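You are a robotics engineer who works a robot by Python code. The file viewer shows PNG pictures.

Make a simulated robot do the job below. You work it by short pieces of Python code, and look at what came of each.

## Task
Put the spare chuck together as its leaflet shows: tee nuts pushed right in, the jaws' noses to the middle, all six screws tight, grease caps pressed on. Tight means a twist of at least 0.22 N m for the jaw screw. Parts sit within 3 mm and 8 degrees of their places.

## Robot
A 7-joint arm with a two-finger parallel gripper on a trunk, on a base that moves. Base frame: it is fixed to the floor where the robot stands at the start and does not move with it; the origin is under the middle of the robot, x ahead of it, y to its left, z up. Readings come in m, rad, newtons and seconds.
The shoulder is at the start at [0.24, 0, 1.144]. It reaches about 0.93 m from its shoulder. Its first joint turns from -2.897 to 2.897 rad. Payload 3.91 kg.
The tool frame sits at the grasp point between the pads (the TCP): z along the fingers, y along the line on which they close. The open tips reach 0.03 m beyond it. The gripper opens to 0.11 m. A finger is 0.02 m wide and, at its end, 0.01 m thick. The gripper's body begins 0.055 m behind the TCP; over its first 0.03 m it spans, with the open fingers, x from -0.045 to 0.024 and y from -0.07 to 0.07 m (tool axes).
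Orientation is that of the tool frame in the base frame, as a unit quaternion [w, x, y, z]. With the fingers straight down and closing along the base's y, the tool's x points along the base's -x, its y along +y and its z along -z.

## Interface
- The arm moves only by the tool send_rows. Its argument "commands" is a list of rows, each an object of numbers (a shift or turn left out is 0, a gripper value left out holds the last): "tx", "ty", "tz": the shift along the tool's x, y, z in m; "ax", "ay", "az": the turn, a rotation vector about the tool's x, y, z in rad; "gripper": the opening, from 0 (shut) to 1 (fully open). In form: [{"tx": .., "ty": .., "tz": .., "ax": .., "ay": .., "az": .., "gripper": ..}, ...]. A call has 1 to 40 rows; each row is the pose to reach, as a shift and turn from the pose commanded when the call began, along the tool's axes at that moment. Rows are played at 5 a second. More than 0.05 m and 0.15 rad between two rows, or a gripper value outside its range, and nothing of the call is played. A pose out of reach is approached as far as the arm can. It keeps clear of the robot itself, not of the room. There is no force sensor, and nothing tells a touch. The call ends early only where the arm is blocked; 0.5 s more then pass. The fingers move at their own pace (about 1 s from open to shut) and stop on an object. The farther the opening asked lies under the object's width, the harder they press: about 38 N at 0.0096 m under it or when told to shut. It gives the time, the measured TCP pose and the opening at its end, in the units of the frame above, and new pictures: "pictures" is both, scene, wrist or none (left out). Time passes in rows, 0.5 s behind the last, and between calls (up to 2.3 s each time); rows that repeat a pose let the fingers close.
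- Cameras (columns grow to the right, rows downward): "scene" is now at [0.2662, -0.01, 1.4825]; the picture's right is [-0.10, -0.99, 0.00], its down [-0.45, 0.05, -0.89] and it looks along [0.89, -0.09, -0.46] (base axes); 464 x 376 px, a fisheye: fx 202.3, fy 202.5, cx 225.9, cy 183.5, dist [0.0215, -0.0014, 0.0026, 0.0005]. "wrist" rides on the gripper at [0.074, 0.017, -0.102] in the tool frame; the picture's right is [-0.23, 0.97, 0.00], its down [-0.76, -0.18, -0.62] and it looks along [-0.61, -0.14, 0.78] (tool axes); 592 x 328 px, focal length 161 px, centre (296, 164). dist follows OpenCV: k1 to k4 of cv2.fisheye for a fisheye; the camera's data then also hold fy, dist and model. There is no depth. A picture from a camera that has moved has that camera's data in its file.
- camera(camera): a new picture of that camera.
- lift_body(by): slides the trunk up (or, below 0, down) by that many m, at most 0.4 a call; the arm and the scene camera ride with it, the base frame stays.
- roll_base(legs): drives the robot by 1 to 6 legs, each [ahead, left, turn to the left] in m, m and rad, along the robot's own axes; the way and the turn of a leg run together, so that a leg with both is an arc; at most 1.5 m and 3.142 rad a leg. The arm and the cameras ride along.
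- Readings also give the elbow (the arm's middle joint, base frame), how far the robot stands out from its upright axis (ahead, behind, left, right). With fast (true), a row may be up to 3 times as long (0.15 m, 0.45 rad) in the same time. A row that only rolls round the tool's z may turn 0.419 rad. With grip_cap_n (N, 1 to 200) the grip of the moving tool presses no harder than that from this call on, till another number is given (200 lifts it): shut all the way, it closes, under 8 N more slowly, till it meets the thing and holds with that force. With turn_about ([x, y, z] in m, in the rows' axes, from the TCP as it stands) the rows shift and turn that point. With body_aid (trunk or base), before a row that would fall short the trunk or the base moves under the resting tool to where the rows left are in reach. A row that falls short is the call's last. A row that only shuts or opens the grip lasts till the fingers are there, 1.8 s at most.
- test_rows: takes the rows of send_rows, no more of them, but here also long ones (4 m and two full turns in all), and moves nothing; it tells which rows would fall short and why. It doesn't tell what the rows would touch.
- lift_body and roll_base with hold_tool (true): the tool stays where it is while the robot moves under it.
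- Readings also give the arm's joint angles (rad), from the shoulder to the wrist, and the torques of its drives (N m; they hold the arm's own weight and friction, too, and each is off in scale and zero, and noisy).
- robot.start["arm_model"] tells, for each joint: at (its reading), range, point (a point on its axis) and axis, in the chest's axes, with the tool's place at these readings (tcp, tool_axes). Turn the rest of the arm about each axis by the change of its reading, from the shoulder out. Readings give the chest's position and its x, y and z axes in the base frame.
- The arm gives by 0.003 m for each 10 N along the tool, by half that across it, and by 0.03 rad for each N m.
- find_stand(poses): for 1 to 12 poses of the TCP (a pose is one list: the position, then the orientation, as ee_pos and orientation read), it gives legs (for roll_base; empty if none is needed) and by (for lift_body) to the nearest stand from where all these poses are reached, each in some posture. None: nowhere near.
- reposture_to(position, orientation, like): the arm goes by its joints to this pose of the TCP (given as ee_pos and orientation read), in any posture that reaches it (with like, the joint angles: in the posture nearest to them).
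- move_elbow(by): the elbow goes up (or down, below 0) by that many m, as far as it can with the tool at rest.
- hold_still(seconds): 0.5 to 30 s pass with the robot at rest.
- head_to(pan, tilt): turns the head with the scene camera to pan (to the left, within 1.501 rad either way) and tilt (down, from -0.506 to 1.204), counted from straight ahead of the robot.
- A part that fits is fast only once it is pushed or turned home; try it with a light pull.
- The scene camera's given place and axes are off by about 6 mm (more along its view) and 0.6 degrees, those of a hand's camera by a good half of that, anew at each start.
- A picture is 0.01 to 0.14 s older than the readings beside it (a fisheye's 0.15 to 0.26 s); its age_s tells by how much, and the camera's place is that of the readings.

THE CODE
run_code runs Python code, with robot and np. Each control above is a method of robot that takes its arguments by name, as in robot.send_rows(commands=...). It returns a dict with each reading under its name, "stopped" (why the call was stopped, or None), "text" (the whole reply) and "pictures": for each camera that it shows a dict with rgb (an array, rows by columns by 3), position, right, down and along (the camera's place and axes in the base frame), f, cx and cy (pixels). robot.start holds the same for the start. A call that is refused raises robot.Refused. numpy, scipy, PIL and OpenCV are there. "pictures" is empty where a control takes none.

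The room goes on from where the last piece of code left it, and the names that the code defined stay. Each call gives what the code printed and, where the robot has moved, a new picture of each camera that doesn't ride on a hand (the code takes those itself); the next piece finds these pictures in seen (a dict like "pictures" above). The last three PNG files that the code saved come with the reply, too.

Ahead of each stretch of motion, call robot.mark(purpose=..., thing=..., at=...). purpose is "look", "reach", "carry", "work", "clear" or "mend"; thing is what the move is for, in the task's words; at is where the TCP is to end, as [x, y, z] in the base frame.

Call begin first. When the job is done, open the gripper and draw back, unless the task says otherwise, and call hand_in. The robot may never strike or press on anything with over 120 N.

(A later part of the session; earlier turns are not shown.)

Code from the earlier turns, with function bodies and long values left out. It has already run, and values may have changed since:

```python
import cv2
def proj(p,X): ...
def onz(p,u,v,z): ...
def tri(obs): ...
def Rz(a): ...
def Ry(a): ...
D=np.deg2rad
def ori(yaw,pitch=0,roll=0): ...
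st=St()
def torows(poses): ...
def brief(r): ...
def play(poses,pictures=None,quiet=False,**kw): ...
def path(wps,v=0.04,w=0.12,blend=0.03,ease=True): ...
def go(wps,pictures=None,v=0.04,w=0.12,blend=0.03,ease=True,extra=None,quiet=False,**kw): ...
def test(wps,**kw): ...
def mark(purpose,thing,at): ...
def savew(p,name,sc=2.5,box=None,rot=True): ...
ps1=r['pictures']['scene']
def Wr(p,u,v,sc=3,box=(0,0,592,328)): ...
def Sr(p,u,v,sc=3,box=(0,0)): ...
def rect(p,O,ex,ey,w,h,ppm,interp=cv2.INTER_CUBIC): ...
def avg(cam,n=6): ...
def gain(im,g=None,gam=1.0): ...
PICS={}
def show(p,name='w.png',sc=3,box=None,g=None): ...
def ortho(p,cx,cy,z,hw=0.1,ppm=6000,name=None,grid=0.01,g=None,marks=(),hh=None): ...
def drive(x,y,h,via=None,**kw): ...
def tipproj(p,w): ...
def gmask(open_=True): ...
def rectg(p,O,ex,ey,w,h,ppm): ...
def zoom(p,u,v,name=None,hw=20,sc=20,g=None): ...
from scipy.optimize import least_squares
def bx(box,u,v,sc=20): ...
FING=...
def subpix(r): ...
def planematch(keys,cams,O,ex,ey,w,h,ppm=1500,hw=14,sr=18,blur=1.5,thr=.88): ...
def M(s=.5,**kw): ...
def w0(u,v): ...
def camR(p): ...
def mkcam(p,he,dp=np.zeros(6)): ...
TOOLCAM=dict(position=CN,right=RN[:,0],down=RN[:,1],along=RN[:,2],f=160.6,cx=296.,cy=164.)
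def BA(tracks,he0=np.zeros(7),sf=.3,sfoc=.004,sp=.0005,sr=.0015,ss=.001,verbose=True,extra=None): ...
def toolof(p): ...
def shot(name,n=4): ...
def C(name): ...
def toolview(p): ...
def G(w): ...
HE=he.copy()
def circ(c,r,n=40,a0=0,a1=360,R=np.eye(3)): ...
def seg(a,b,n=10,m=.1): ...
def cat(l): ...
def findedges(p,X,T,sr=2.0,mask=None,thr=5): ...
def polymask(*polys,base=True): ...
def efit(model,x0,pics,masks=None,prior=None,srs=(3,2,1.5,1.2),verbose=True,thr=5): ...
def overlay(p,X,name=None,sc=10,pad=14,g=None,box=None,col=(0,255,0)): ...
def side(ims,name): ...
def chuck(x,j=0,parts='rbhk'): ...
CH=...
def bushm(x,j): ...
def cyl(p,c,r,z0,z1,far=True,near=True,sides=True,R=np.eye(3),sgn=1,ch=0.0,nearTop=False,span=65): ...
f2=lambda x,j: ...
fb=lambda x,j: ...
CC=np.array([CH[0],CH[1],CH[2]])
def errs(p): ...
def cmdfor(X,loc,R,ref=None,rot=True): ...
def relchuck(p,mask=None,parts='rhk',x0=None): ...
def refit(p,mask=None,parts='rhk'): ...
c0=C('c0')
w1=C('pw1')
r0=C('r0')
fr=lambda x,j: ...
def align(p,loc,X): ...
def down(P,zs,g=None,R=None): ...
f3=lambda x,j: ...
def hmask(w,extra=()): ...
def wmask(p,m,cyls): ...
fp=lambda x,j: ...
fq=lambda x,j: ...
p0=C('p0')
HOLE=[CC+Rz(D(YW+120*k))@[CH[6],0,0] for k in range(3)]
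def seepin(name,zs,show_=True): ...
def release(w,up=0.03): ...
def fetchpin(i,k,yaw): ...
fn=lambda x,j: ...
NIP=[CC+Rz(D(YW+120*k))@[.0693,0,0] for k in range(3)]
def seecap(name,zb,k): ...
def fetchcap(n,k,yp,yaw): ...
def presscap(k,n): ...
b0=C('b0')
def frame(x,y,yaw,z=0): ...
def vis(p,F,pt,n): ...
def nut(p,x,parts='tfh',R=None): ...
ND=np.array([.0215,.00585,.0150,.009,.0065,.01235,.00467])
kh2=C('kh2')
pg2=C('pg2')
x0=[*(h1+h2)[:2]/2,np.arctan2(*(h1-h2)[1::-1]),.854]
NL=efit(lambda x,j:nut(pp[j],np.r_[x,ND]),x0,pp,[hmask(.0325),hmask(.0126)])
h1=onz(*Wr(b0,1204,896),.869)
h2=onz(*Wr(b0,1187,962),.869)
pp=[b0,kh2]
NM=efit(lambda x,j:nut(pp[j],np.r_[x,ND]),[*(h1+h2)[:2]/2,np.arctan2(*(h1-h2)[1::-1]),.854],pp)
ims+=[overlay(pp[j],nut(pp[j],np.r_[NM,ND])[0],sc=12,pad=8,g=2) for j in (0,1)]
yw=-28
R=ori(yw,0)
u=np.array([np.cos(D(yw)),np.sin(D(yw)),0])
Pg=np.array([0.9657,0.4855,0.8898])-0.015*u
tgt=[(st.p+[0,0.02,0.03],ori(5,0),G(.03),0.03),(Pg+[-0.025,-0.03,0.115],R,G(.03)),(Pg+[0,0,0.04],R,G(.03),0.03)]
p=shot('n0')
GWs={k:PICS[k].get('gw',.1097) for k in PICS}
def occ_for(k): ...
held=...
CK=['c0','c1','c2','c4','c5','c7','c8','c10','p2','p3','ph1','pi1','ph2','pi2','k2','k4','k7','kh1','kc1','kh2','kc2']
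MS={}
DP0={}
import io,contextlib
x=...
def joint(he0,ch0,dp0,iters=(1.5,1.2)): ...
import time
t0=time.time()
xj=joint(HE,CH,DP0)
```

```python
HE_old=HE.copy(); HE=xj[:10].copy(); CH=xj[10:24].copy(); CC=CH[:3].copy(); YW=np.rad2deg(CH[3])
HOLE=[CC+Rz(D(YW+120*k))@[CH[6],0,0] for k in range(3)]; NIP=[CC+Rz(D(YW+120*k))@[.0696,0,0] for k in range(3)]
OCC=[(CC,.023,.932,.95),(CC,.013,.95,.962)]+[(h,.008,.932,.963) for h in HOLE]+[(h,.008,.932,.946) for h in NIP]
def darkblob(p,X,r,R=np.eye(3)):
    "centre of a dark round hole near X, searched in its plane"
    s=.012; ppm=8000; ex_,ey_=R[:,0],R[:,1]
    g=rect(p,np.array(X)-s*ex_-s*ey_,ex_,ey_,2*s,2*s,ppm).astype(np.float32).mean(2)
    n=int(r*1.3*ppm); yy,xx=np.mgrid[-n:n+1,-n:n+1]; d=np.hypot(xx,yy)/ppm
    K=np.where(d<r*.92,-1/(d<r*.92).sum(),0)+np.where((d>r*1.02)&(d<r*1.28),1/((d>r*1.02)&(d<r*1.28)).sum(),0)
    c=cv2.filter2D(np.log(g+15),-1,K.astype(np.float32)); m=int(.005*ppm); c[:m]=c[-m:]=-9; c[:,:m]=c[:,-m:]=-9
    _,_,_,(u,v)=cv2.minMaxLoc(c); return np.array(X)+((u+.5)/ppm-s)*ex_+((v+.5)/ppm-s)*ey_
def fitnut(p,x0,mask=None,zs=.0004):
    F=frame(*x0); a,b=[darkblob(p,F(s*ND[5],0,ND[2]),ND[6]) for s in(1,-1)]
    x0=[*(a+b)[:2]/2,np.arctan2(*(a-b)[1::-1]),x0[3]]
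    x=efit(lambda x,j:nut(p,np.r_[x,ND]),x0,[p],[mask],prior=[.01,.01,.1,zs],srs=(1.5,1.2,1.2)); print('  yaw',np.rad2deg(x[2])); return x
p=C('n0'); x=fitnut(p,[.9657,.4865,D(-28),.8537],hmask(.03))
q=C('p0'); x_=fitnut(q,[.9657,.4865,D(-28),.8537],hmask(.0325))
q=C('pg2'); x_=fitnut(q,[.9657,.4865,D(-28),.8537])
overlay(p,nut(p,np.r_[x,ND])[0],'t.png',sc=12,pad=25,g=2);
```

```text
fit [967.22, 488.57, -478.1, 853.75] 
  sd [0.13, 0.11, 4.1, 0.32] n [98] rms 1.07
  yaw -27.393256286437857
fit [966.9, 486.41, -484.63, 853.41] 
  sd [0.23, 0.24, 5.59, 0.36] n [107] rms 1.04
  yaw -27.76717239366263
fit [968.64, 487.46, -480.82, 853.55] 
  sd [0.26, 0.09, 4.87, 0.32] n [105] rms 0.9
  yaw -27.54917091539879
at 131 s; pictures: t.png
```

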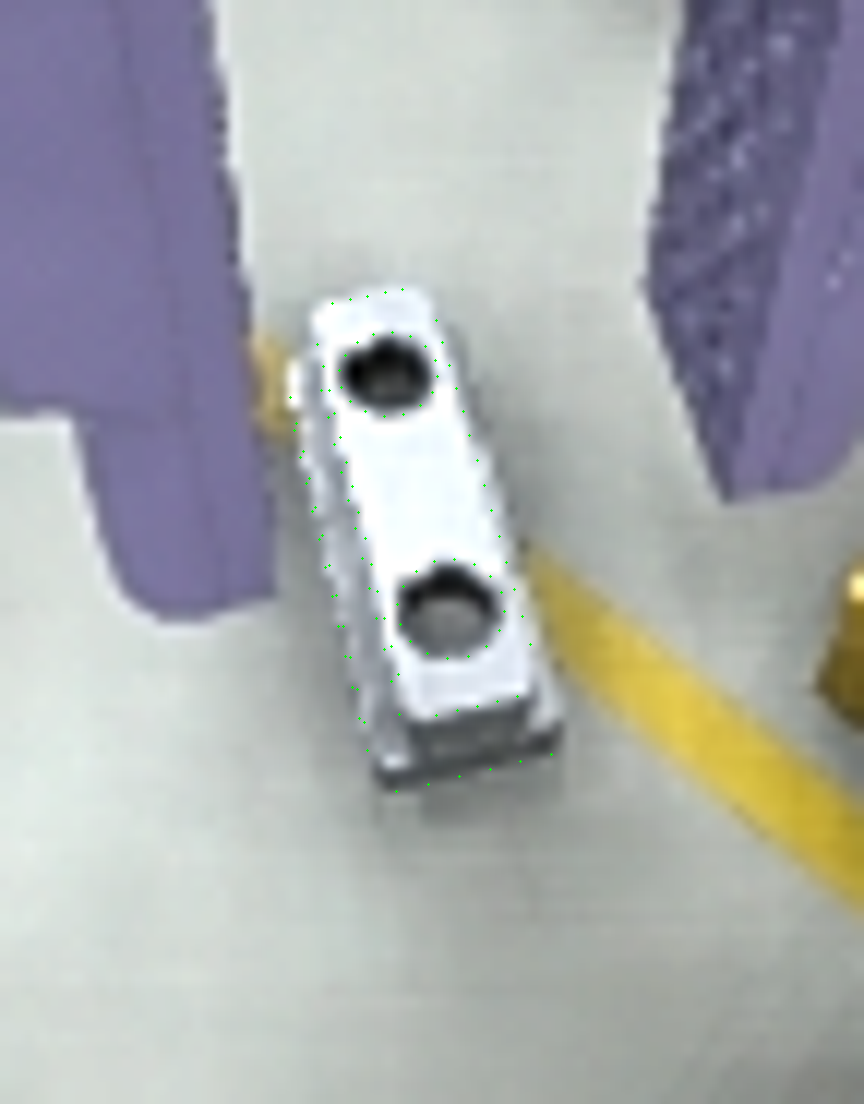

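```python
yw=np.rad2deg(x[2]); R=ori(yw,0); u=np.array([np.cos(D(yw)),np.sin(D(yw)),0])
P,Rc=cmdfor(np.r_[x[:2],0.8893]-0.014*u,[0,0,0],R,PICS['n0'])
mark('reach','tee nut',P)
r=play(down(P,[0.918,0.904,0.894,P[2]],G(.027),Rc)+[(P,Rc,0.0)])
p=shot('n1'); x1=fitnut(p,x,None)
overlay(p,nut(p,np.r_[x1,ND])[0],'t.png',sc=12,pad=20,g=2);
```

```text
t 132.8 pos [0.9541 0.4946 0.8901] err mm [0.9 1.7 0.5] rot err deg [-0.25 -0.18 -0.13] grip 0.0114 stopped None
   q [0.066, 1.552, -1.719, 0.897, 1.641, -1.447, 1.429] tau [0.32, 15.83, 8.52, -1.09, 0.13, -0.03, -0.07] elbow [0.7159, 0.223, 1.1381]
n1 tcp(cam) [0.9541 0.492  0.8899] minus cmd mm [ 0.9 -0.9  0.3] deg [-0.37 -0.15 -0.04]
fit [966.84, 485.38, -463.54, 853.99] 
  sd [0.15, 0.16, 5.39, 0.33] n [47] rms 1.12
  yaw -26.558632002579888
at 133 s; pictures: scene, t.png
```

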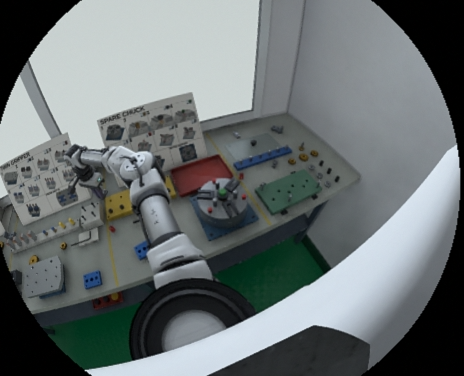

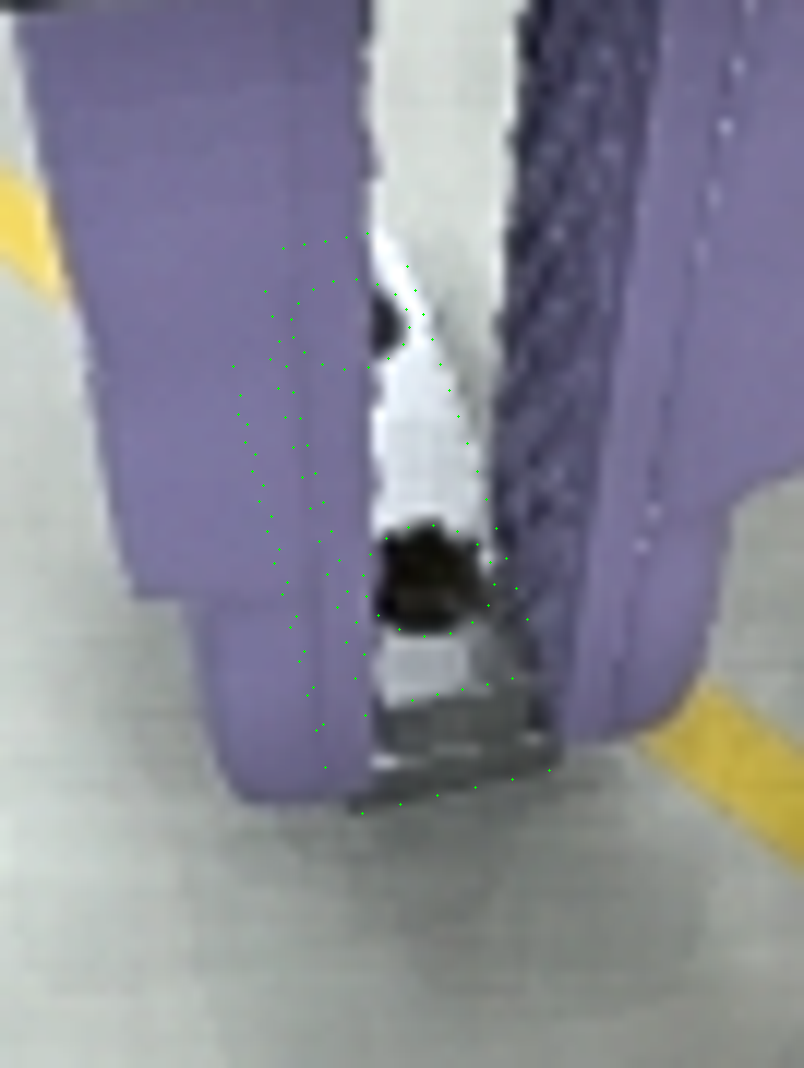

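```python
CAMJ={k:mkcam(PICS[k],HE,xj[24+6*j:30+6*j]) for j,k in enumerate(CK)}
a=onz(*Wr(CAMJ['c0'],1245,890),.853); b=onz(*Wr(CAMJ['c1'],1406,399),.853); print(a,b)
ks=['c0','c1','c2','c5','c8','c10','p2','ph2','k2','k7','kh2','kc2','kh1']
def linem(x,j):
    F=frame(0.8,x[0],x[1],x[2]); return cat([seg(F(-.16,s*x[3],0),F(.12,s*x[3],0),50,0) for s in(1,-1)])
def ymask(p):
    h=cv2.cvtColor(p['rgb'],cv2.COLOR_RGB2HSV); m=((h[...,0]>18)&(h[...,0]<35)&(h[...,1]>80)).astype(np.uint8); return cv2.dilate(m,np.ones((3,3)))
y0=a[1]+(b[1]-a[1])*(0.8-a[0])/(b[0]-a[0])
xl=efit(linem,[y0,np.arctan2(b[1]-a[1],b[0]-a[0]),.853,.004],[CAMJ[k] for k in ks],[ymask(CAMJ[k]) for k in ks])
SL=[YW+60,YW+180,YW-60]
def slotpt(k,r_,lat=0,z=0): return CC+Rz(D(SL[k]))@[r_,lat,z]
R=ori(YW,0); T=slotpt(1,.0839+.0355+.007,0,0.0365+0.001)
tgt=[(st.p+[-0.005,0,0.09],st.R,0.0,0.03),((0.86,0.42,1.02),ori(-20,0),0.0),(T+[0.005,0.03,0.06],R,0.0),(T,R,0.0,0.02)]
test(tgt,blend=0.05)
```

```text
[ 0.6401 -0.1183  0.853 ] [ 1.2295 -0.0427  0.853 ]
fit [-97.74, 130.21, 853.46, 3.99] 
  sd [0.03, 0.2, 0.1, 0.01] n [66, 62, 58, 58, 59, 63, 47, 79, 88, 92, 24, 34, 18] rms 0.9
every row is in reach
at 133 s; pictures: scene
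```

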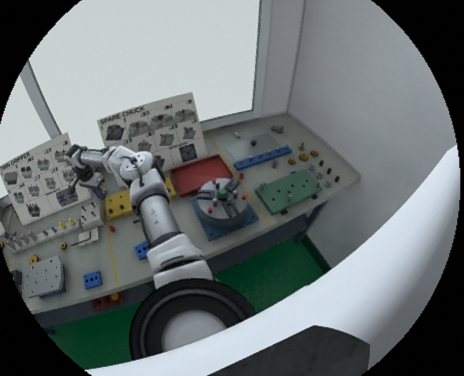

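```python
ZT=0.8534
mark('carry','tee nut',slotpt(1,.0945,0,.0366))
r=go(tgt,blend=0.05)
p=shot('n2'); p=refit(p,wmask(p,hmask(.0114),OCC),'rk'); tv=toolview(p)
def nutT(x,parts='tfh'):
    "nut in the tool frame: x,y,yaw,z of its bottom,pitch"
    return nut(tv,np.r_[x[:4],ND],parts,R=Ry(x[4])@np.diag([1.,-1,-1]))
fm=hmask(.0114+.003)
xt=efit(lambda x,j:nutT(x),[-.0145,0,0,.0366,0],[tv],[fm],prior=[.003,.0003,.005,.0004,.008],srs=(2,1.5,1.2))
Xa=np.vstack([nutT(xt)[0],(chuck(CH,0,'k')[0]-p['tcp'])@p['R']])
overlay(tv,Xa,'o.png',sc=12,box=(240,100,360,200),g=2);
```

```text
t 137.5 pos [0.6267 0.0025 0.9683] err mm [ 0.9 -0.1 -0.7] rot err deg [-0.11 -0.01 -0.11] grip 0.0114 stopped None
   q [1.892, 1.517, -1.489, 2.433, 1.595, -1.667, 0.538] tau [0.34, 8.72, 9.31, -0.2, 0.04, 0.1, -0.03] elbow [0.3205, -0.188, 1.1377]
n2 tcp(cam) [0.6268 0.0026 0.9695] minus cmd mm [ 1.  -0.1  0.5] deg [-0.13  0.03 -0.08]
chuck seen minus model mm [-0.59 -0.5   0.2 ] deg 0.11
   true tcp [0.6274 0.0033 0.9693] minus cmd mm [1.6  0.66 0.31]
fit [-14.53, -0.26, 0.06, 36.32, 1.48] 
  sd [0.25, 0.14, 4.74, 0.37, 6.49] n [23] rms 1.02
at 138 s; pictures: scene, o.png
```

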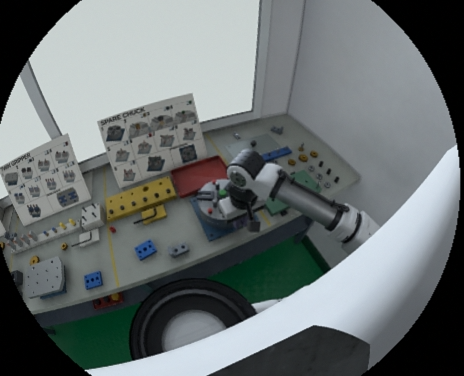

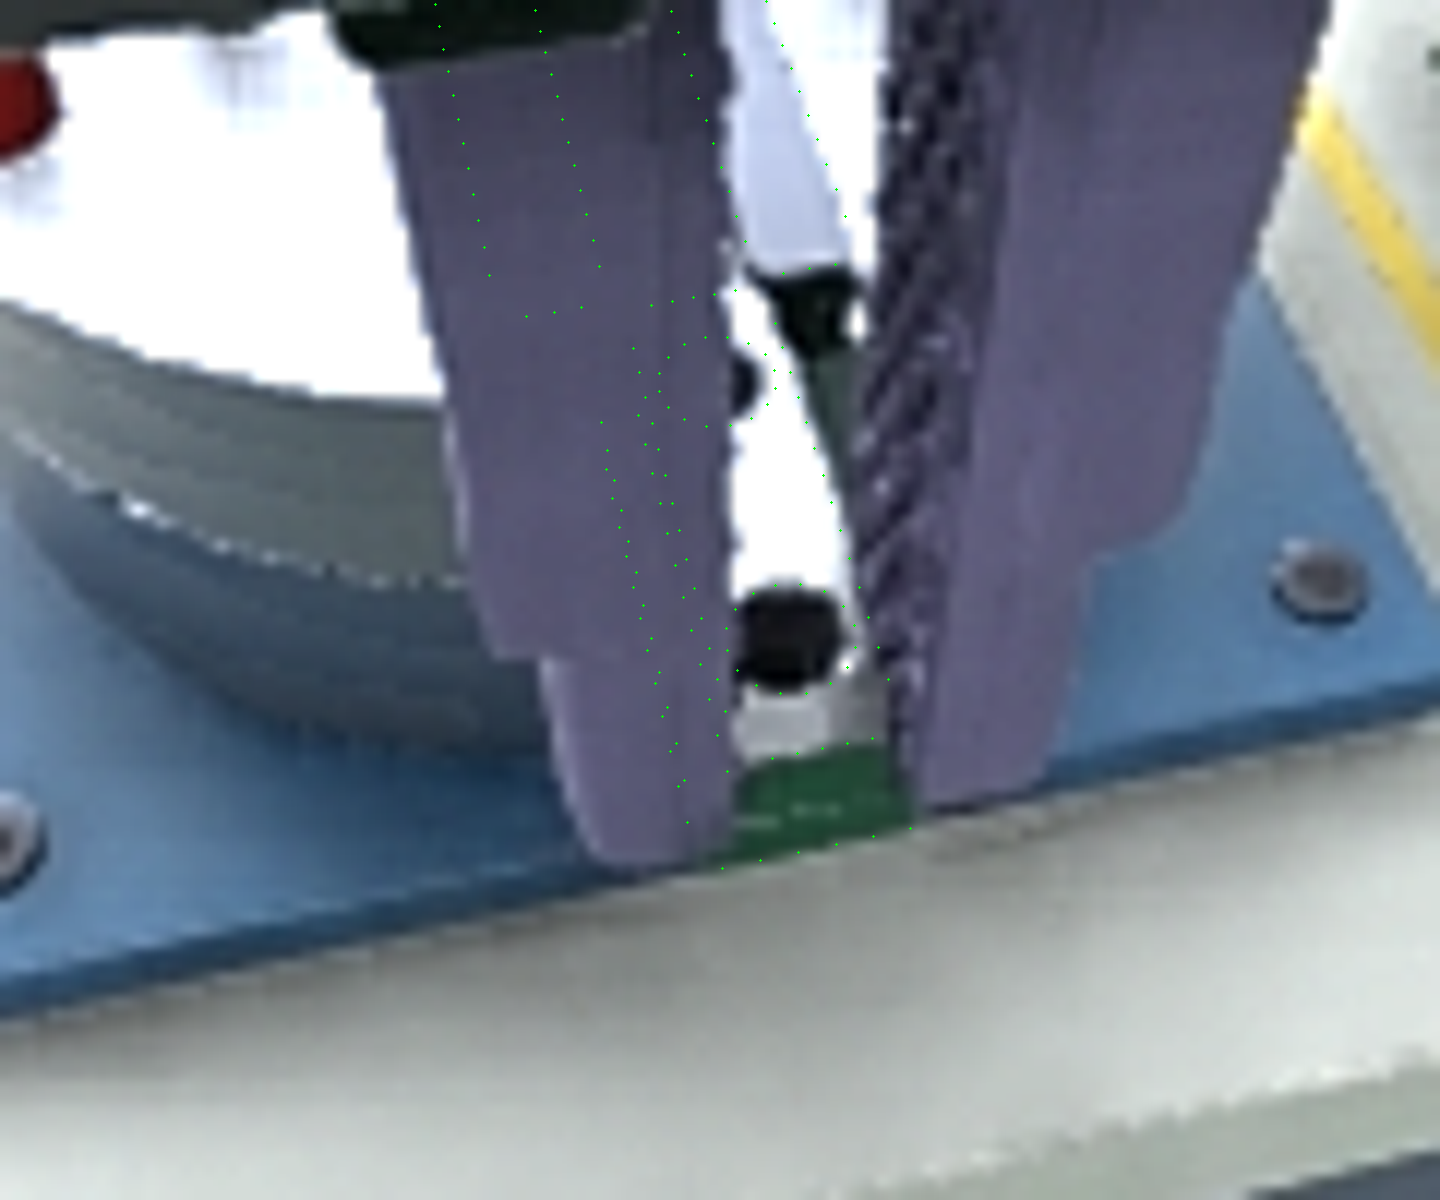

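```python
def inslot(p,k,loc):
    return Rz(-D(SL[k]))@(p['tcp']+p['R']@np.array(loc)-CC)
front=np.array([xt[0]-ND[0],-.0001,.0364]); k=1
s=inslot(p,k,front); print('front in slot frame',s*1e3)
ur=Rz(D(SL[k]))[:,0]; ul=Rz(D(SL[k]))[:,1]
P=st.p-s[1]*ul+[0,0,.0003-s[2]]
r=play([(P-ur*d,st.R,0.) for d in (.002,.005,.008,.011)])
p=shot('n3'); p=refit(p,wmask(p,hmask(.0114),OCC),'rk'); tv=toolview(p)
xt2=efit(lambda x,j:nutT(x),xt,[tv],[fm],prior=[.003,.0003,.005,.0004,.02],srs=(2,1.5,1.2))
print('front in slot frame',inslot(p,k,front)*1e3)
Xa=np.vstack([nutT(xt)[0],(chuck(CH,0,'k')[0]-p['tcp'])@p['R']])
overlay(tv,Xa,'o.png',sc=12,box=(260,110,340,190),g=1.6);
```

```text
front in slot frame [88.7358 -0.1515  1.3758]
t 138.7 pos [0.6375 0.0039 0.9682] err mm [0.8 0.  0.3] rot err deg [-0.11 -0.01  0.  ] grip 0.0114 stopped None
   q [1.857, 1.515, -1.492, 2.407, 1.588, -1.667, 0.545] tau [-0.01, 8.54, 8.94, -0.49, 0.01, 0.07, -0.02] elbow [0.338, -0.1886, 1.1409]
n3 tcp(cam) [0.6394 0.005  0.9682] minus cmd mm [2.7 1.2 0.3] deg [-0.18  0.05 -0.1 ]
chuck seen minus model mm [ 2.2   1.56 -1.82] deg 1.15
   true tcp [0.6369 0.0058 0.97  ] minus cmd mm [0.2  1.91 2.09]
fit [-14.36, 0.17, 1.66, 36.36, 7.52] 
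  sd [0.3, 0.12, 4.72, 0.36, 10.15] n [22] rms 0.85
front in slot frame [78.9888 -0.7235  2.0723]
at 139 s; pictures: scene, o.png
```

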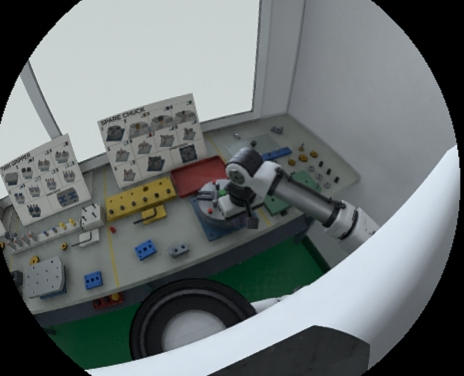

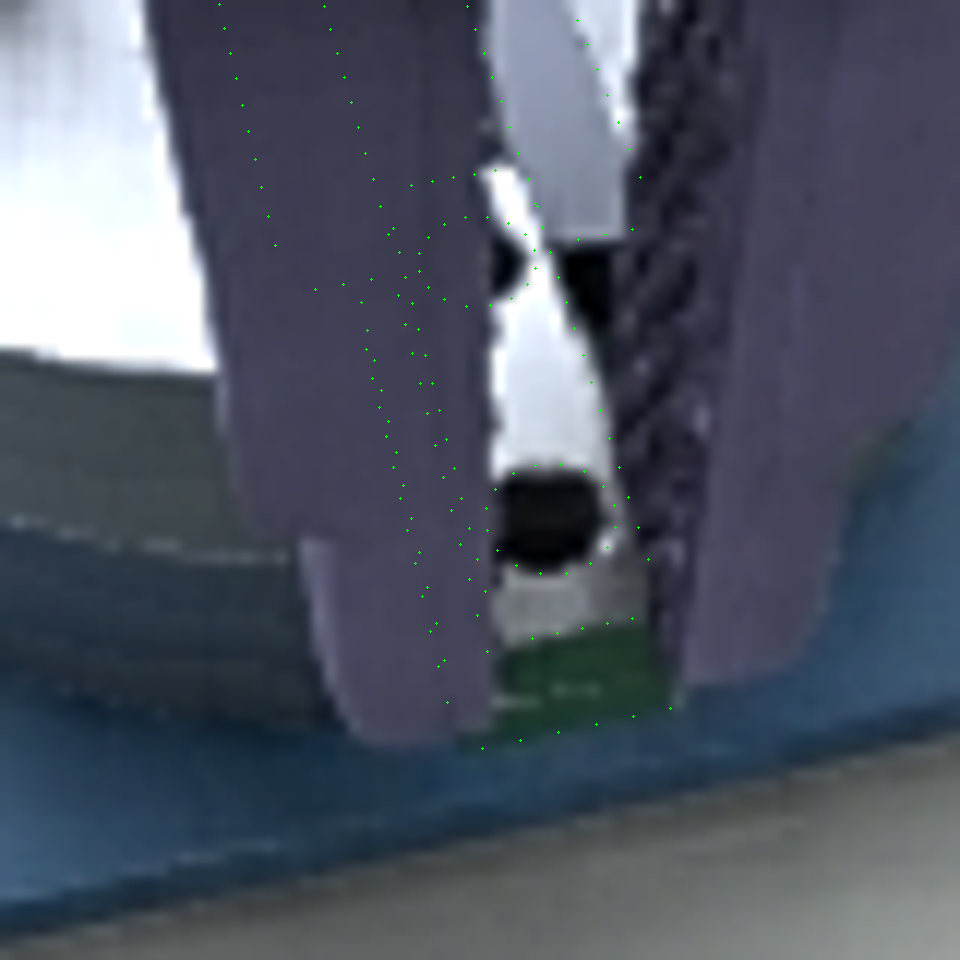

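```python
def relchuck(p,mask=None,parts='rhk',x0=None):
    x=efit(lambda x,j:chuck(np.r_[x,CH[4:8],CH[8]+x[2]-CH[2],CH[9:]],0,parts),CH[:4] if x0 is None else x0,[p],[mask],srs=(2,1.5,1.2),verbose=False,prior=[.0006,.0006,.0004,.0012])
    print('chuck seen minus model mm',np.round((x[:3]-CH[:3])*1e3,2),'deg',np.round(np.rad2deg(x[3]-CH[3]),2)); return x
P=st.p.copy(); print(Rz(-D(SL[k]))@(P-CC))
r=play([(P-ur*d,st.R,0.) for d in (.004,.009,.014,.018)])
p=shot('n4'); p=refit(p,wmask(p,hmask(.0114),OCC),'rk'); print('tcp in slot frame',inslot(p,k,[0,0,0])*1e3)
show(p,box=(220,70,380,200),sc=7,g=1.6)
```

```text
[0.1154 0.0002 0.0364]
t 139.8 pos [0.6557 0.0063 0.9675] err mm [ 1.1  0.1 -0.4] rot err deg [-0.23 -0.01 -0.11] grip 0.0114 stopped None
   q [1.803, 1.517, -1.492, 2.365, 1.585, -1.667, 0.557] tau [0.83, 8.82, 9.37, -0.11, 0.21, 0.29, -0.1] elbow [0.355, -0.19, 1.1381]
n4 tcp(cam) [0.6542 0.007  0.9689] minus cmd mm [-0.4  0.9  1. ] deg [-0.29  0.06 -0.11]
chuck seen minus model mm [-1.07  0.46  0.  ] deg 0.0
   true tcp [0.6552 0.0066 0.9689] minus cmd mm [0.68 0.41 0.98]
tcp in slot frame [96.6692 -0.1647 37.4005]
at 140 s; pictures: scene, w.png
```

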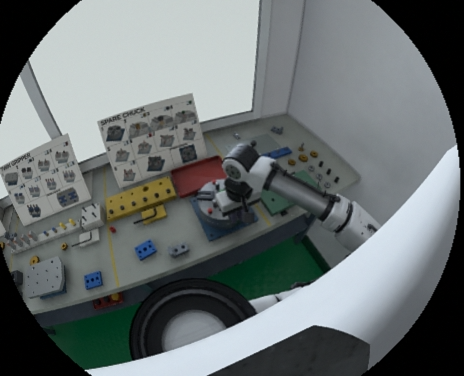

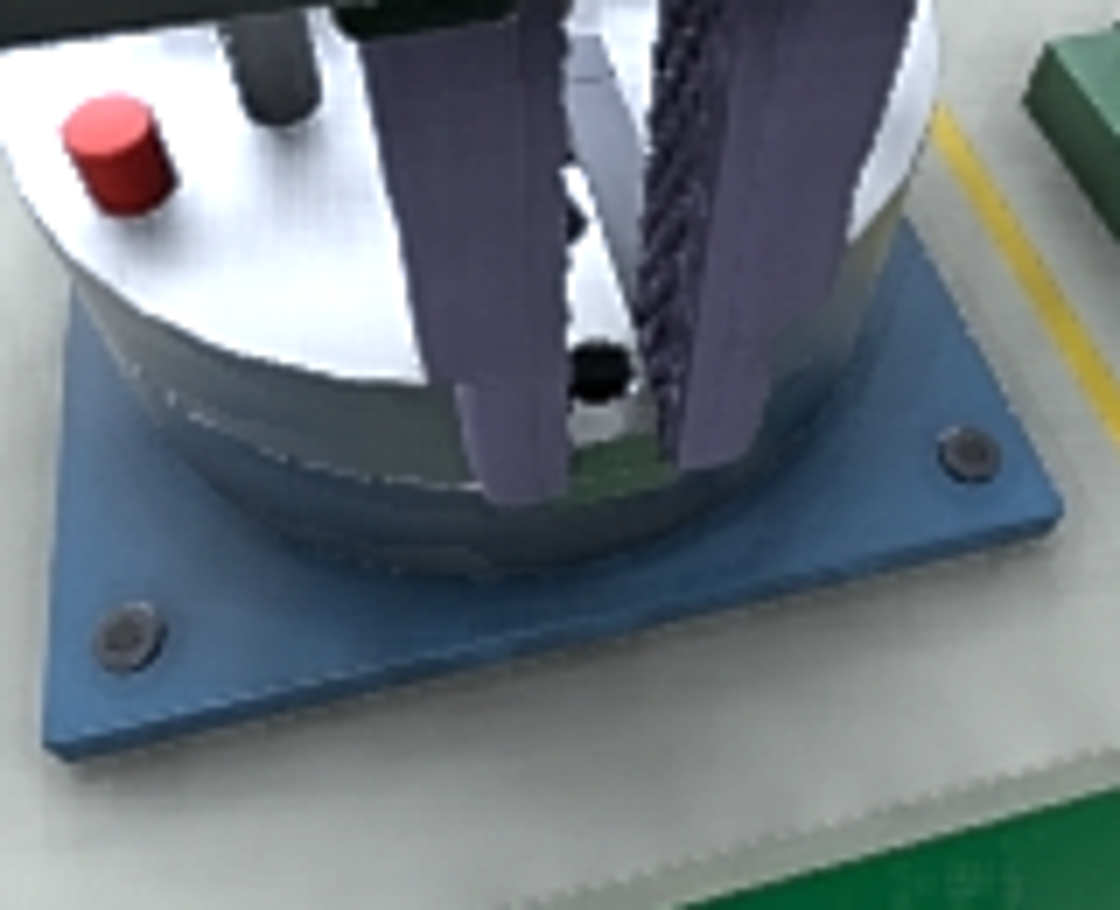

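```python
def pushnut(k,p,side_,rear,zt=0.033):
    "side_: sign of the pushing finger along the slot's lateral axis"
    e=p['tcp']-p['cmd'][0]; R=st.R; g=G(.030)
    Q=lambda r_,lat,z:(slotpt(k,r_,lat,z)-e,R,g)
    s=inslot(p,k,[0,0,0]); lat=-side_*.020; rb=rear+.010+.004
    mark('work','tee nut',slotpt(k,.093,lat,zt))
    rows=[(st.p.copy(),R,g),Q((s[0]+rb)/2+.003,0,s[2]),Q(rb+.001,0,s[2]-.001),Q(rb+.001,lat*.6,zt),Q(rb,lat,zt)]+[Q(r_,lat,zt) for r_ in np.linspace(rb-.005,.0905,5)]
    return play(rows)
r=pushnut(1,p,+1,.1037)
p=shot('n5'); p=refit(p,wmask(p,hmask(.03),OCC),'rk'); print('tcp in slot frame',inslot(p,k,[0,0,0])*1e3)
NH=lambda k,r_=.0616:np.r_[slotpt(k,r_)[:2],D(SL[k]),CC[2]]
overlay(p,nut(p,np.r_[NH(1),ND])[0],'o.png',sc=10,pad=30,g=1.4);
```

```text
t 142.7 pos [0.6567 0.0264 0.9645] err mm [-1.5 -0.2  1. ] rot err deg [-0.38  0.55 -0.45] grip 0.0304 stopped None
   q [1.754, 1.501, -1.517, 2.384, 1.564, -1.669, 0.63] tau [-3.24, 8.72, 11.31, -1.23, -0.94, 2.62, -0.16] elbow [0.371, -0.1913, 1.1371]
n5 tcp(cam) [0.6556 0.0282 0.9643] minus cmd mm [-2.5  1.5  0.8] deg [-0.43  0.44 -0.51]
chuck seen minus model mm [-1.15 -0.04 -0.26] deg 0.01
   true tcp [0.6568 0.0282 0.9645] minus cmd mm [-1.36  1.58  1.05]
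tcp in slot frame [ 92.3804 -21.4218  33.0739]
at 143 s; pictures: scene, o.png
```

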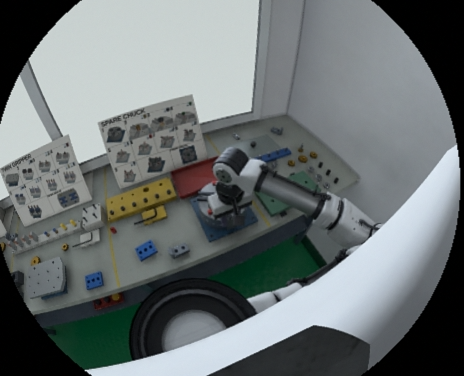

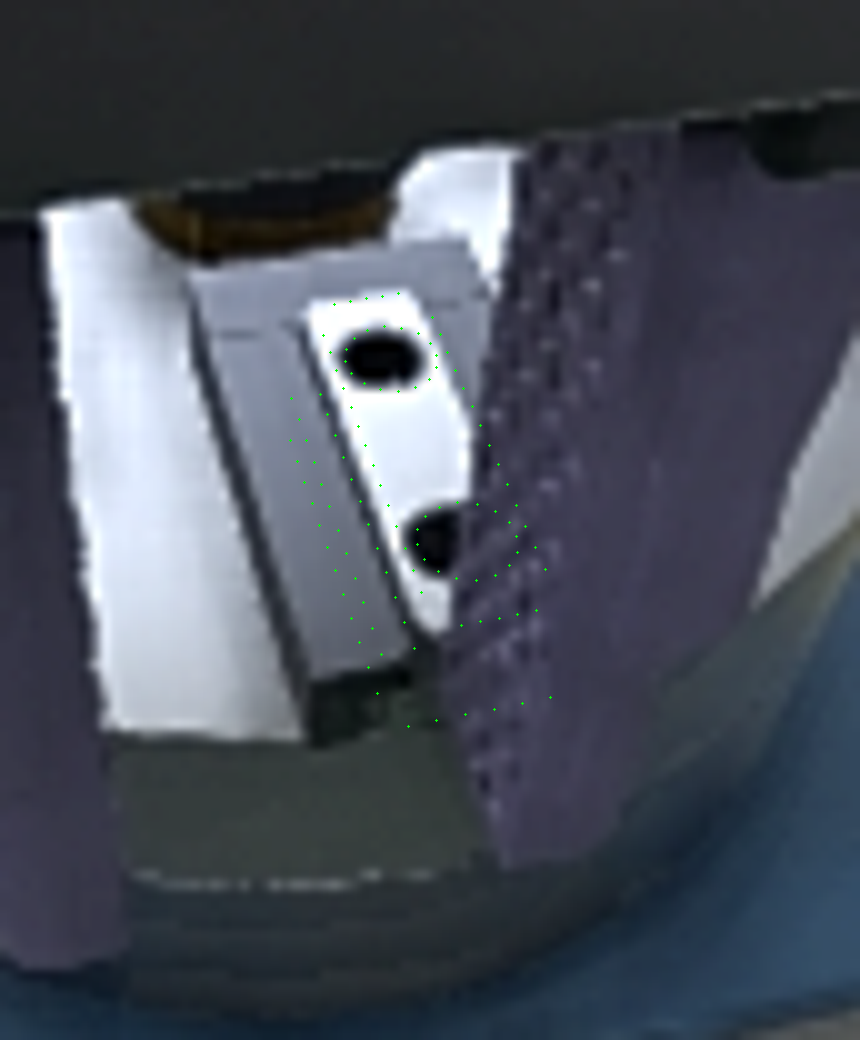

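```python
mark('clear','tee nut',(0.765,0.07,1.04))
P=st.p.copy()
r=go([(P+ur*.007,st.R,None,0.01),(P+ur*.009+[0,0,.07],ori(0,0),G(.028),0.03),((0.765,0.068,1.04),ori(-43,0),G(.026))],blend=0.035)
p=shot('n6'); show(p,'w2.png',box=(220,40,420,200),sc=6)
mark('reach','tee nut',(0.905,-0.283,1.04))
SID=3
r=drive(0.2615,-0.21,0.122)
```

```text
t 145.3 pos [0.7658 0.0673 1.0411] err mm [ 0.8 -0.7  1.1] rot err deg [-0.06  0.15  0.18] grip 0.0262 stopped None
   q [1.415, 1.688, -1.405, 2.07, 1.754, -1.662, 1.543] tau [0.95, 9.69, 10.72, -1.04, 0.0, 0.16, -0.07] elbow [0.4935, -0.1662, 1.2053]
n6 tcp(cam) [0.7671 0.0673 1.0406] minus cmd mm [ 2.1 -0.7  0.6] deg [-0.07  0.11  0.32]
time: 148.6
ee_pos: [0.905, -0.2869, 1.0398]
orientation: [0.0, 0.369, 0.93, 0.0]
grip_width: 0.0262
joint angles: [1.414, 1.688, -1.405, 2.07, 1.754, -1.662, 1.55]
joint torques: [0.12, 10.17, 10.55, -1.26, 0.1, 0.06, -0.04]
elbow: [0.6312, -0.5183, 1.2095]
trunk travel left (down, up): [-0.675, 0.008]
robot x, y, heading: [0.2583, -0.2155, 0.124]
stands out: [0.69, 0.34, 0.34, 0.418]
chest position: [0.3982, -0.197, 1.1598]
chest axes: [[0.9926, 0.1217, -0.0001], [-0.1217, 0.9926, 0.0009], [0.0002, -0.0009, 1.0]]
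head pan, tilt: [-0.45, 0.848]
at 149 s; pictures: scene, w2.png
```

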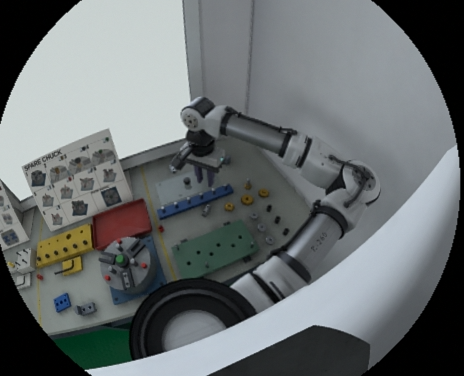

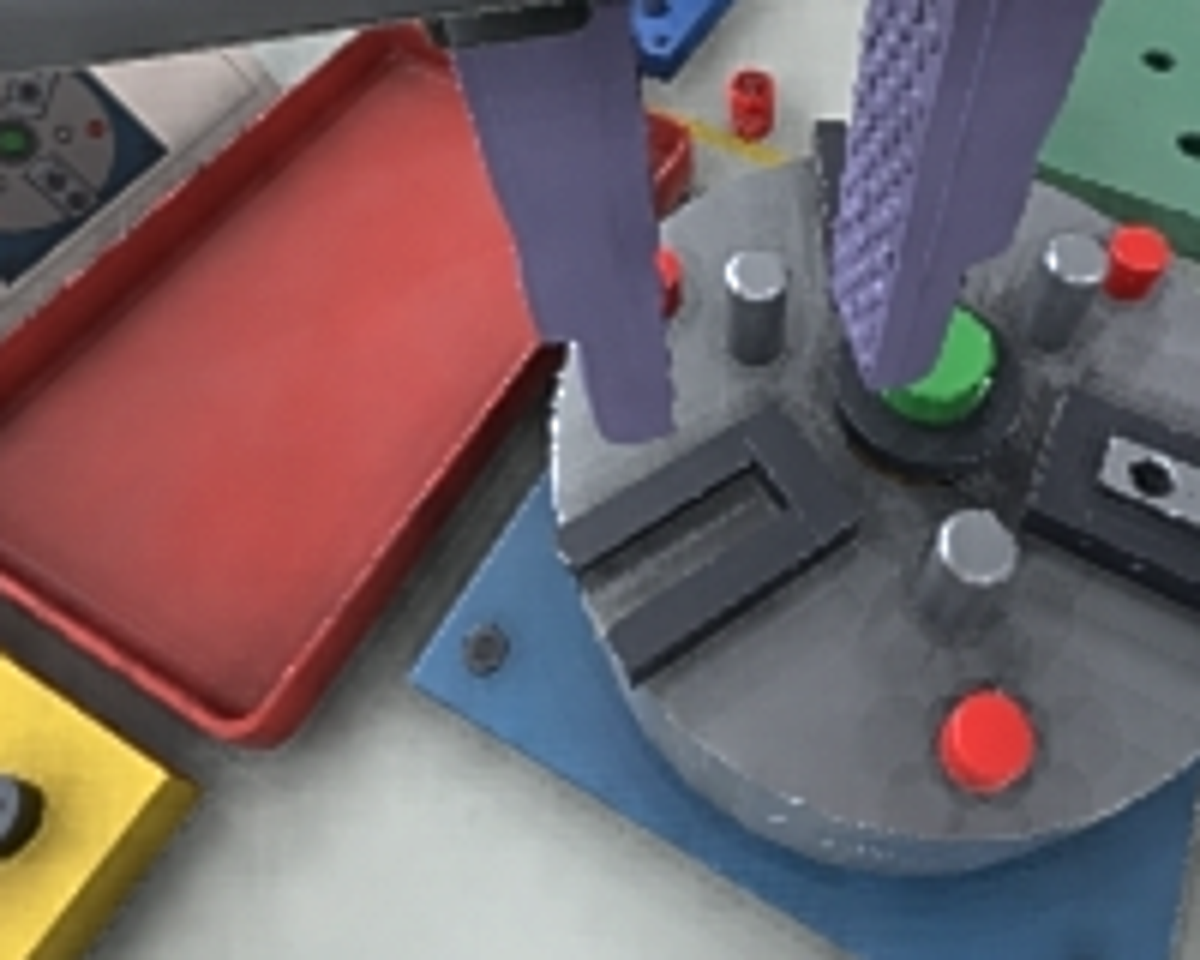

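```python
yw=-43; R=ori(yw,0); u=np.array([np.cos(D(yw)),np.sin(D(yw)),0])
Pg=np.array([0.9045,-0.2735,0.8895])+0.014*u
mark('reach','tee nut',Pg)
r=go([(Pg+[0,0,0.045],R,G(.026),0.03)])
p=shot('m0'); x=fitnut(p,[.9045,-.2735,D(yw),ZT],hmask(.026))
q=C('b0'); x_=fitnut(q,[.9045,-.2735,D(yw),ZT])
overlay(p,nut(p,np.r_[x,ND])[0],'t.png',sc=9,pad=45,g=1.6);
print([onz(*Wr(C('b0'),*a),.8665) for a in [(775,942),(1150,827),(1380,752)]])
```

```text
t 149.9 pos [ 0.9134 -0.2831  0.9354] err mm [-1.3 -0.1  0.9] rot err deg [ 0.    0.   -0.28] grip 0.0262 stopped None
   q [1.389, 1.574, -1.606, 2.07, 1.557, -1.541, 1.557] tau [-0.45, 9.8, 10.43, -0.5, -0.02, 0.15, -0.06] elbow [0.6397, -0.5158, 1.1506]
m0 tcp(cam) [ 0.9134 -0.2837  0.9354] minus cmd mm [-1.4 -0.6  0.9] deg [-0.02  0.11 -0.13]
fit [904.64, -274.43, -756.13, 853.63] 
  sd [0.07, 0.09, 3.34, 0.33] n [111] rms 1.02
  yaw -43.32278540307857
fit [905.75, -273.71, -742.67, 853.45] 
  sd [0.09, 0.19, 3.99, 0.38] n [84] rms 1.09
  yaw -42.55174115179735
[array([ 0.919 , -0.1027,  0.8665]), array([ 0.9402, -0.2714,  0.8665]), array([ 0.9578, -0.3987,  0.8665])]
at 150 s; pictures: scene, t.png
```

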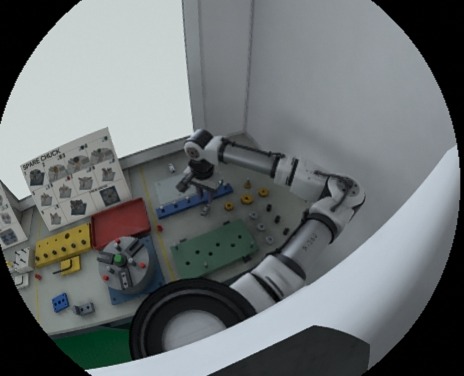

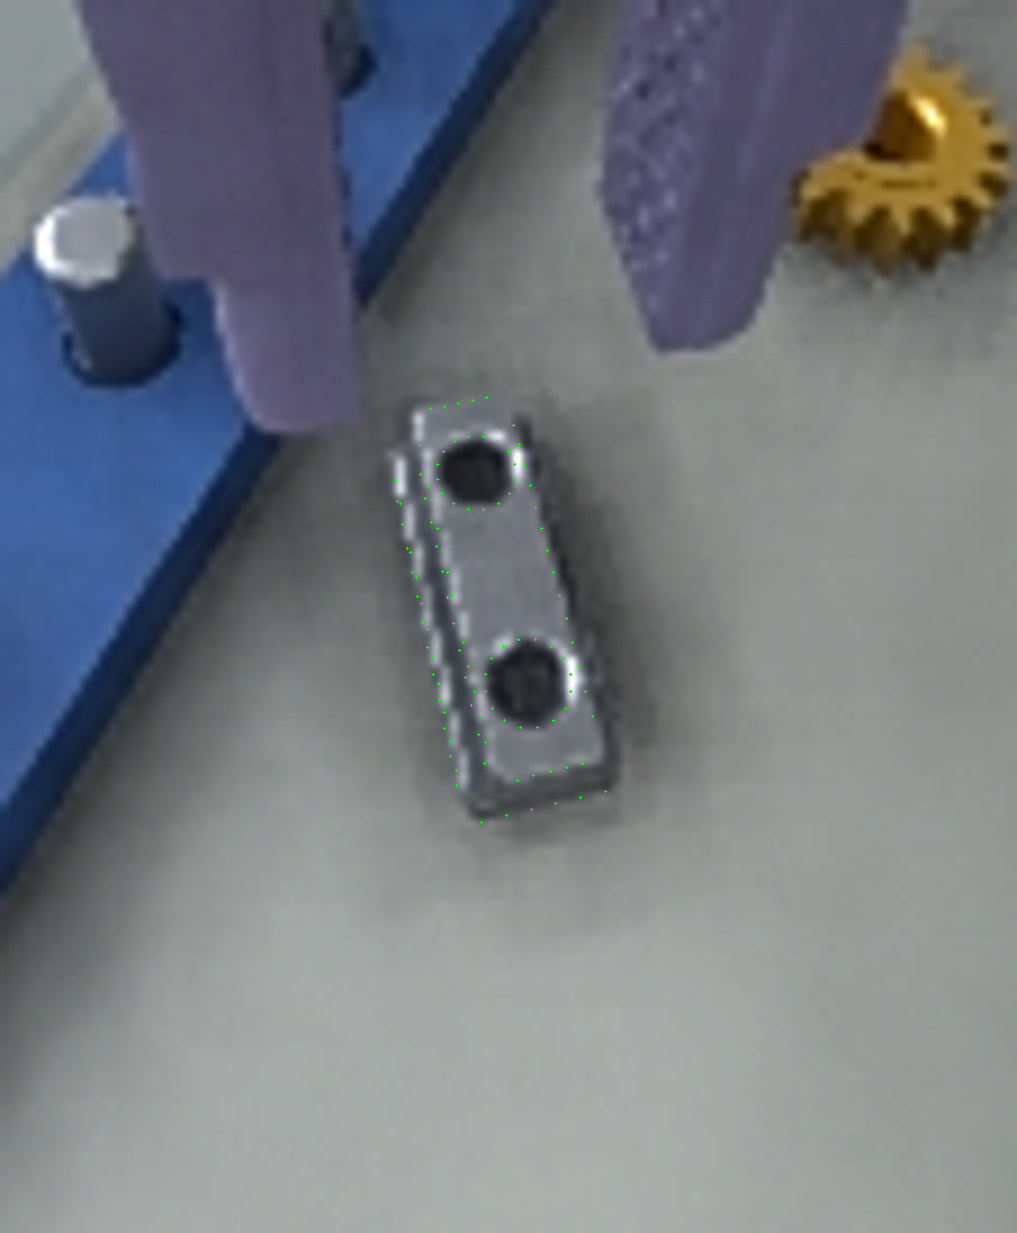

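```python
def grabnut(x,name,off,op=.024):
    yw=np.rad2deg(x[2]); R=ori(yw,0); u=np.array([np.cos(D(yw)),np.sin(D(yw)),0])
    P,Rc=cmdfor(np.r_[x[:2],0.8895]+off*u,[0,0,0],R,PICS[name])
    mark('reach','tee nut',P)
    r=play(down(P,[0.921,0.906,0.895,P[2]],G(op),Rc)+[(P,Rc,0.0)])
    assert .0105<r['grip_width']<.0125
    p=shot(name+'g'); return (p['tcp'][2]+r['ee_pos'][2])/2-ZT
zn=grabnut(x,'m0',.014,.022); print(zn)
k=2; R=ori(SL[k],0); T=slotpt(k,.0839+.0355+.007,0,zn+0.001)+[.0012,0.0005,0]
mark('carry','tee nut',slotpt(k,.095,0,zn))
r=go([(st.p+[0,0,0.07],st.R,0.0,0.03),(T+[0.03,-0.06,0.025],R,0.0),(T,R,0.0,0.02)],blend=0.04)
def seenut(name,k,zn,x0=.014):
    global tv
    p=shot(name); p=refit(p,wmask(p,hmask(.0114,[(.03,.02,.037)]),OCC),'rk'); tv=toolview(p)
    xt=efit(lambda x,j:nutT(x),[x0,0,0,zn,0],[tv],[fm],prior=[.003,.0003,.005,.0004,.008],srs=(2.5,1.5,1.2))
    Xa=np.vstack([nutT(xt)[0],(chuck(CH,0,'k')[0]-p['tcp'])@p['R']])
    overlay(tv,Xa,'o.png',sc=9,box=(225,35,345,170),g=None)
    s=inslot(p,k,[xt[0]+ND[0],xt[1]+ND[0]*xt[2]*0,xt[3]]); print('front in slot frame',s*1e3)
    return p,xt,s
p,xt,s=seenut('m2',k,zn)
```

```text
t 151.7 pos [ 0.9162 -0.2827  0.8898] err mm [0.  0.7 1.2] rot err deg [-0.02  0.11 -0.1 ] grip 0.0112 stopped None
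   q [1.382, 1.51, -1.689, 2.051, 1.463, -1.496, 1.552] tau [0.59, 10.25, 10.89, 0.41, 0.04, -0.02, -0.04] elbow [0.6402, -0.515, 1.1268]
m0g tcp(cam) [ 0.9151 -0.2838  0.8888] minus cmd mm [-1.1 -0.4  0.3] deg [-0.04  0.25 -0.07]
0.035911306804155885
t 154.5 pos [ 0.8281 -0.0802  0.9678] err mm [-0.9  1.  -0.6] rot err deg [-0.05 -0.1  -0.16] grip 0.0112 stopped None
   q [0.99, 1.637, -1.548, 2.337, 1.634, -1.541, 2.391] tau [0.73, 9.16, 10.06, -0.73, 0.15, 0.0, -0.09] elbow [0.7585, -0.4333, 1.1813]
m2 tcp(cam) [ 0.8285 -0.0808  0.9679] minus cmd mm [-0.5  0.4 -0.4] deg [-0.01 -0.02 -0.04]
chuck seen minus model mm [ 0.72 -0.62 -0.08] deg -0.12
   true tcp [ 0.828 -0.08   0.968] minus cmd mm [-1.03  1.22 -0.36]
fit [14.59, -0.7, 3.81, 35.58, -11.14] 
  sd [0.13, 0.07, 4.19, 0.27, 5.09] n [66] rms 1.25
front in slot frame [89.0577  0.4291  0.9511]
at 155 s; pictures: scene, o.png
```

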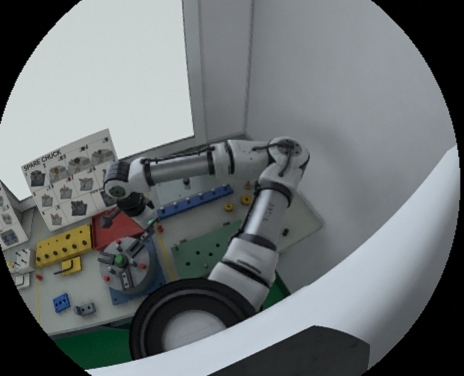

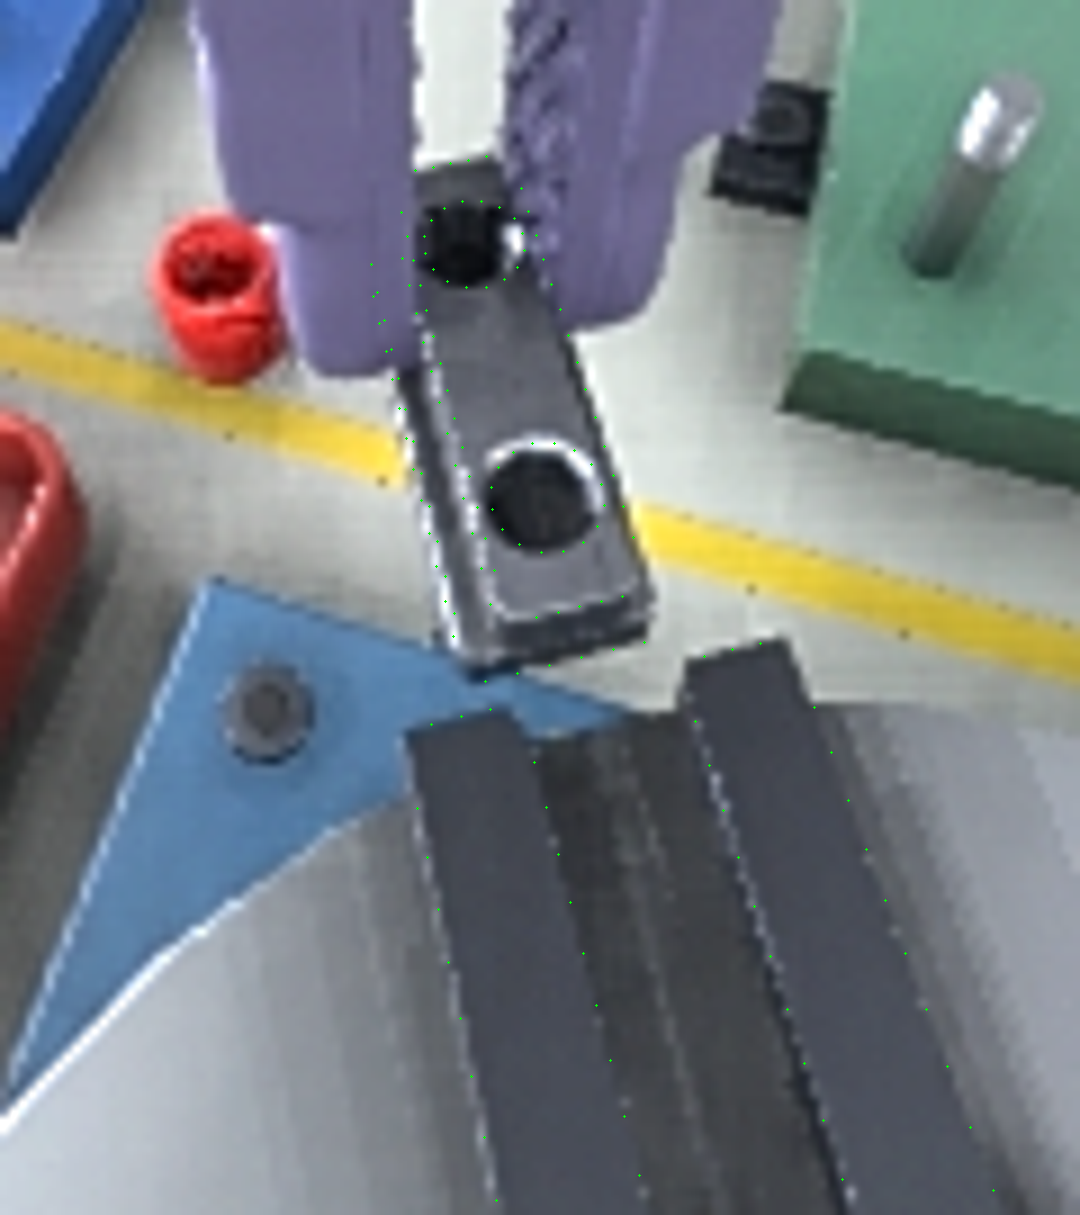

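```python
def noseIn(k,s,lat,dz):
    global ur,ul
    ur=Rz(D(SL[k]))[:,0]; ul=Rz(D(SL[k]))[:,1]
    P=st.p-lat*ul+[0,0,dz]
    return play([(P-ur*d,st.R,0.) for d in (.002,.005,.008,.011)])
r=noseIn(k,s,.0008,-.0004)
p,xt2,s2=seenut('m3',k,zn)
```

```text
t 155.6 pos [ 0.8211 -0.0726  0.9681] err mm [-0.6  0.4  0.1] rot err deg [-0.1  -0.21 -0.05] grip 0.0112 stopped None
   q [0.969, 1.637, -1.548, 2.353, 1.632, -1.543, 2.428] tau [0.35, 9.36, 10.54, -0.58, 0.26, 0.14, -0.09] elbow [0.763, -0.4298, 1.1793]
m3 tcp(cam) [ 0.8213 -0.0736  0.9676] minus cmd mm [-0.4 -0.6 -0.4] deg [-0.04 -0.07 -0.12]
chuck seen minus model mm [ 0.88 -0.56  0.37] deg -0.12
   true tcp [ 0.8206 -0.0729  0.9672] minus cmd mm [-1.11  0.09 -0.76]
fit [14.8, -0.37, 0.28, 35.48, -6.26] 
  sd [0.19, 0.08, 4.32, 0.31, 6.11] n [57] rms 1.35
front in slot frame [78.7276 -0.7235  0.2294]
at 156 s; pictures: scene, o.png
```

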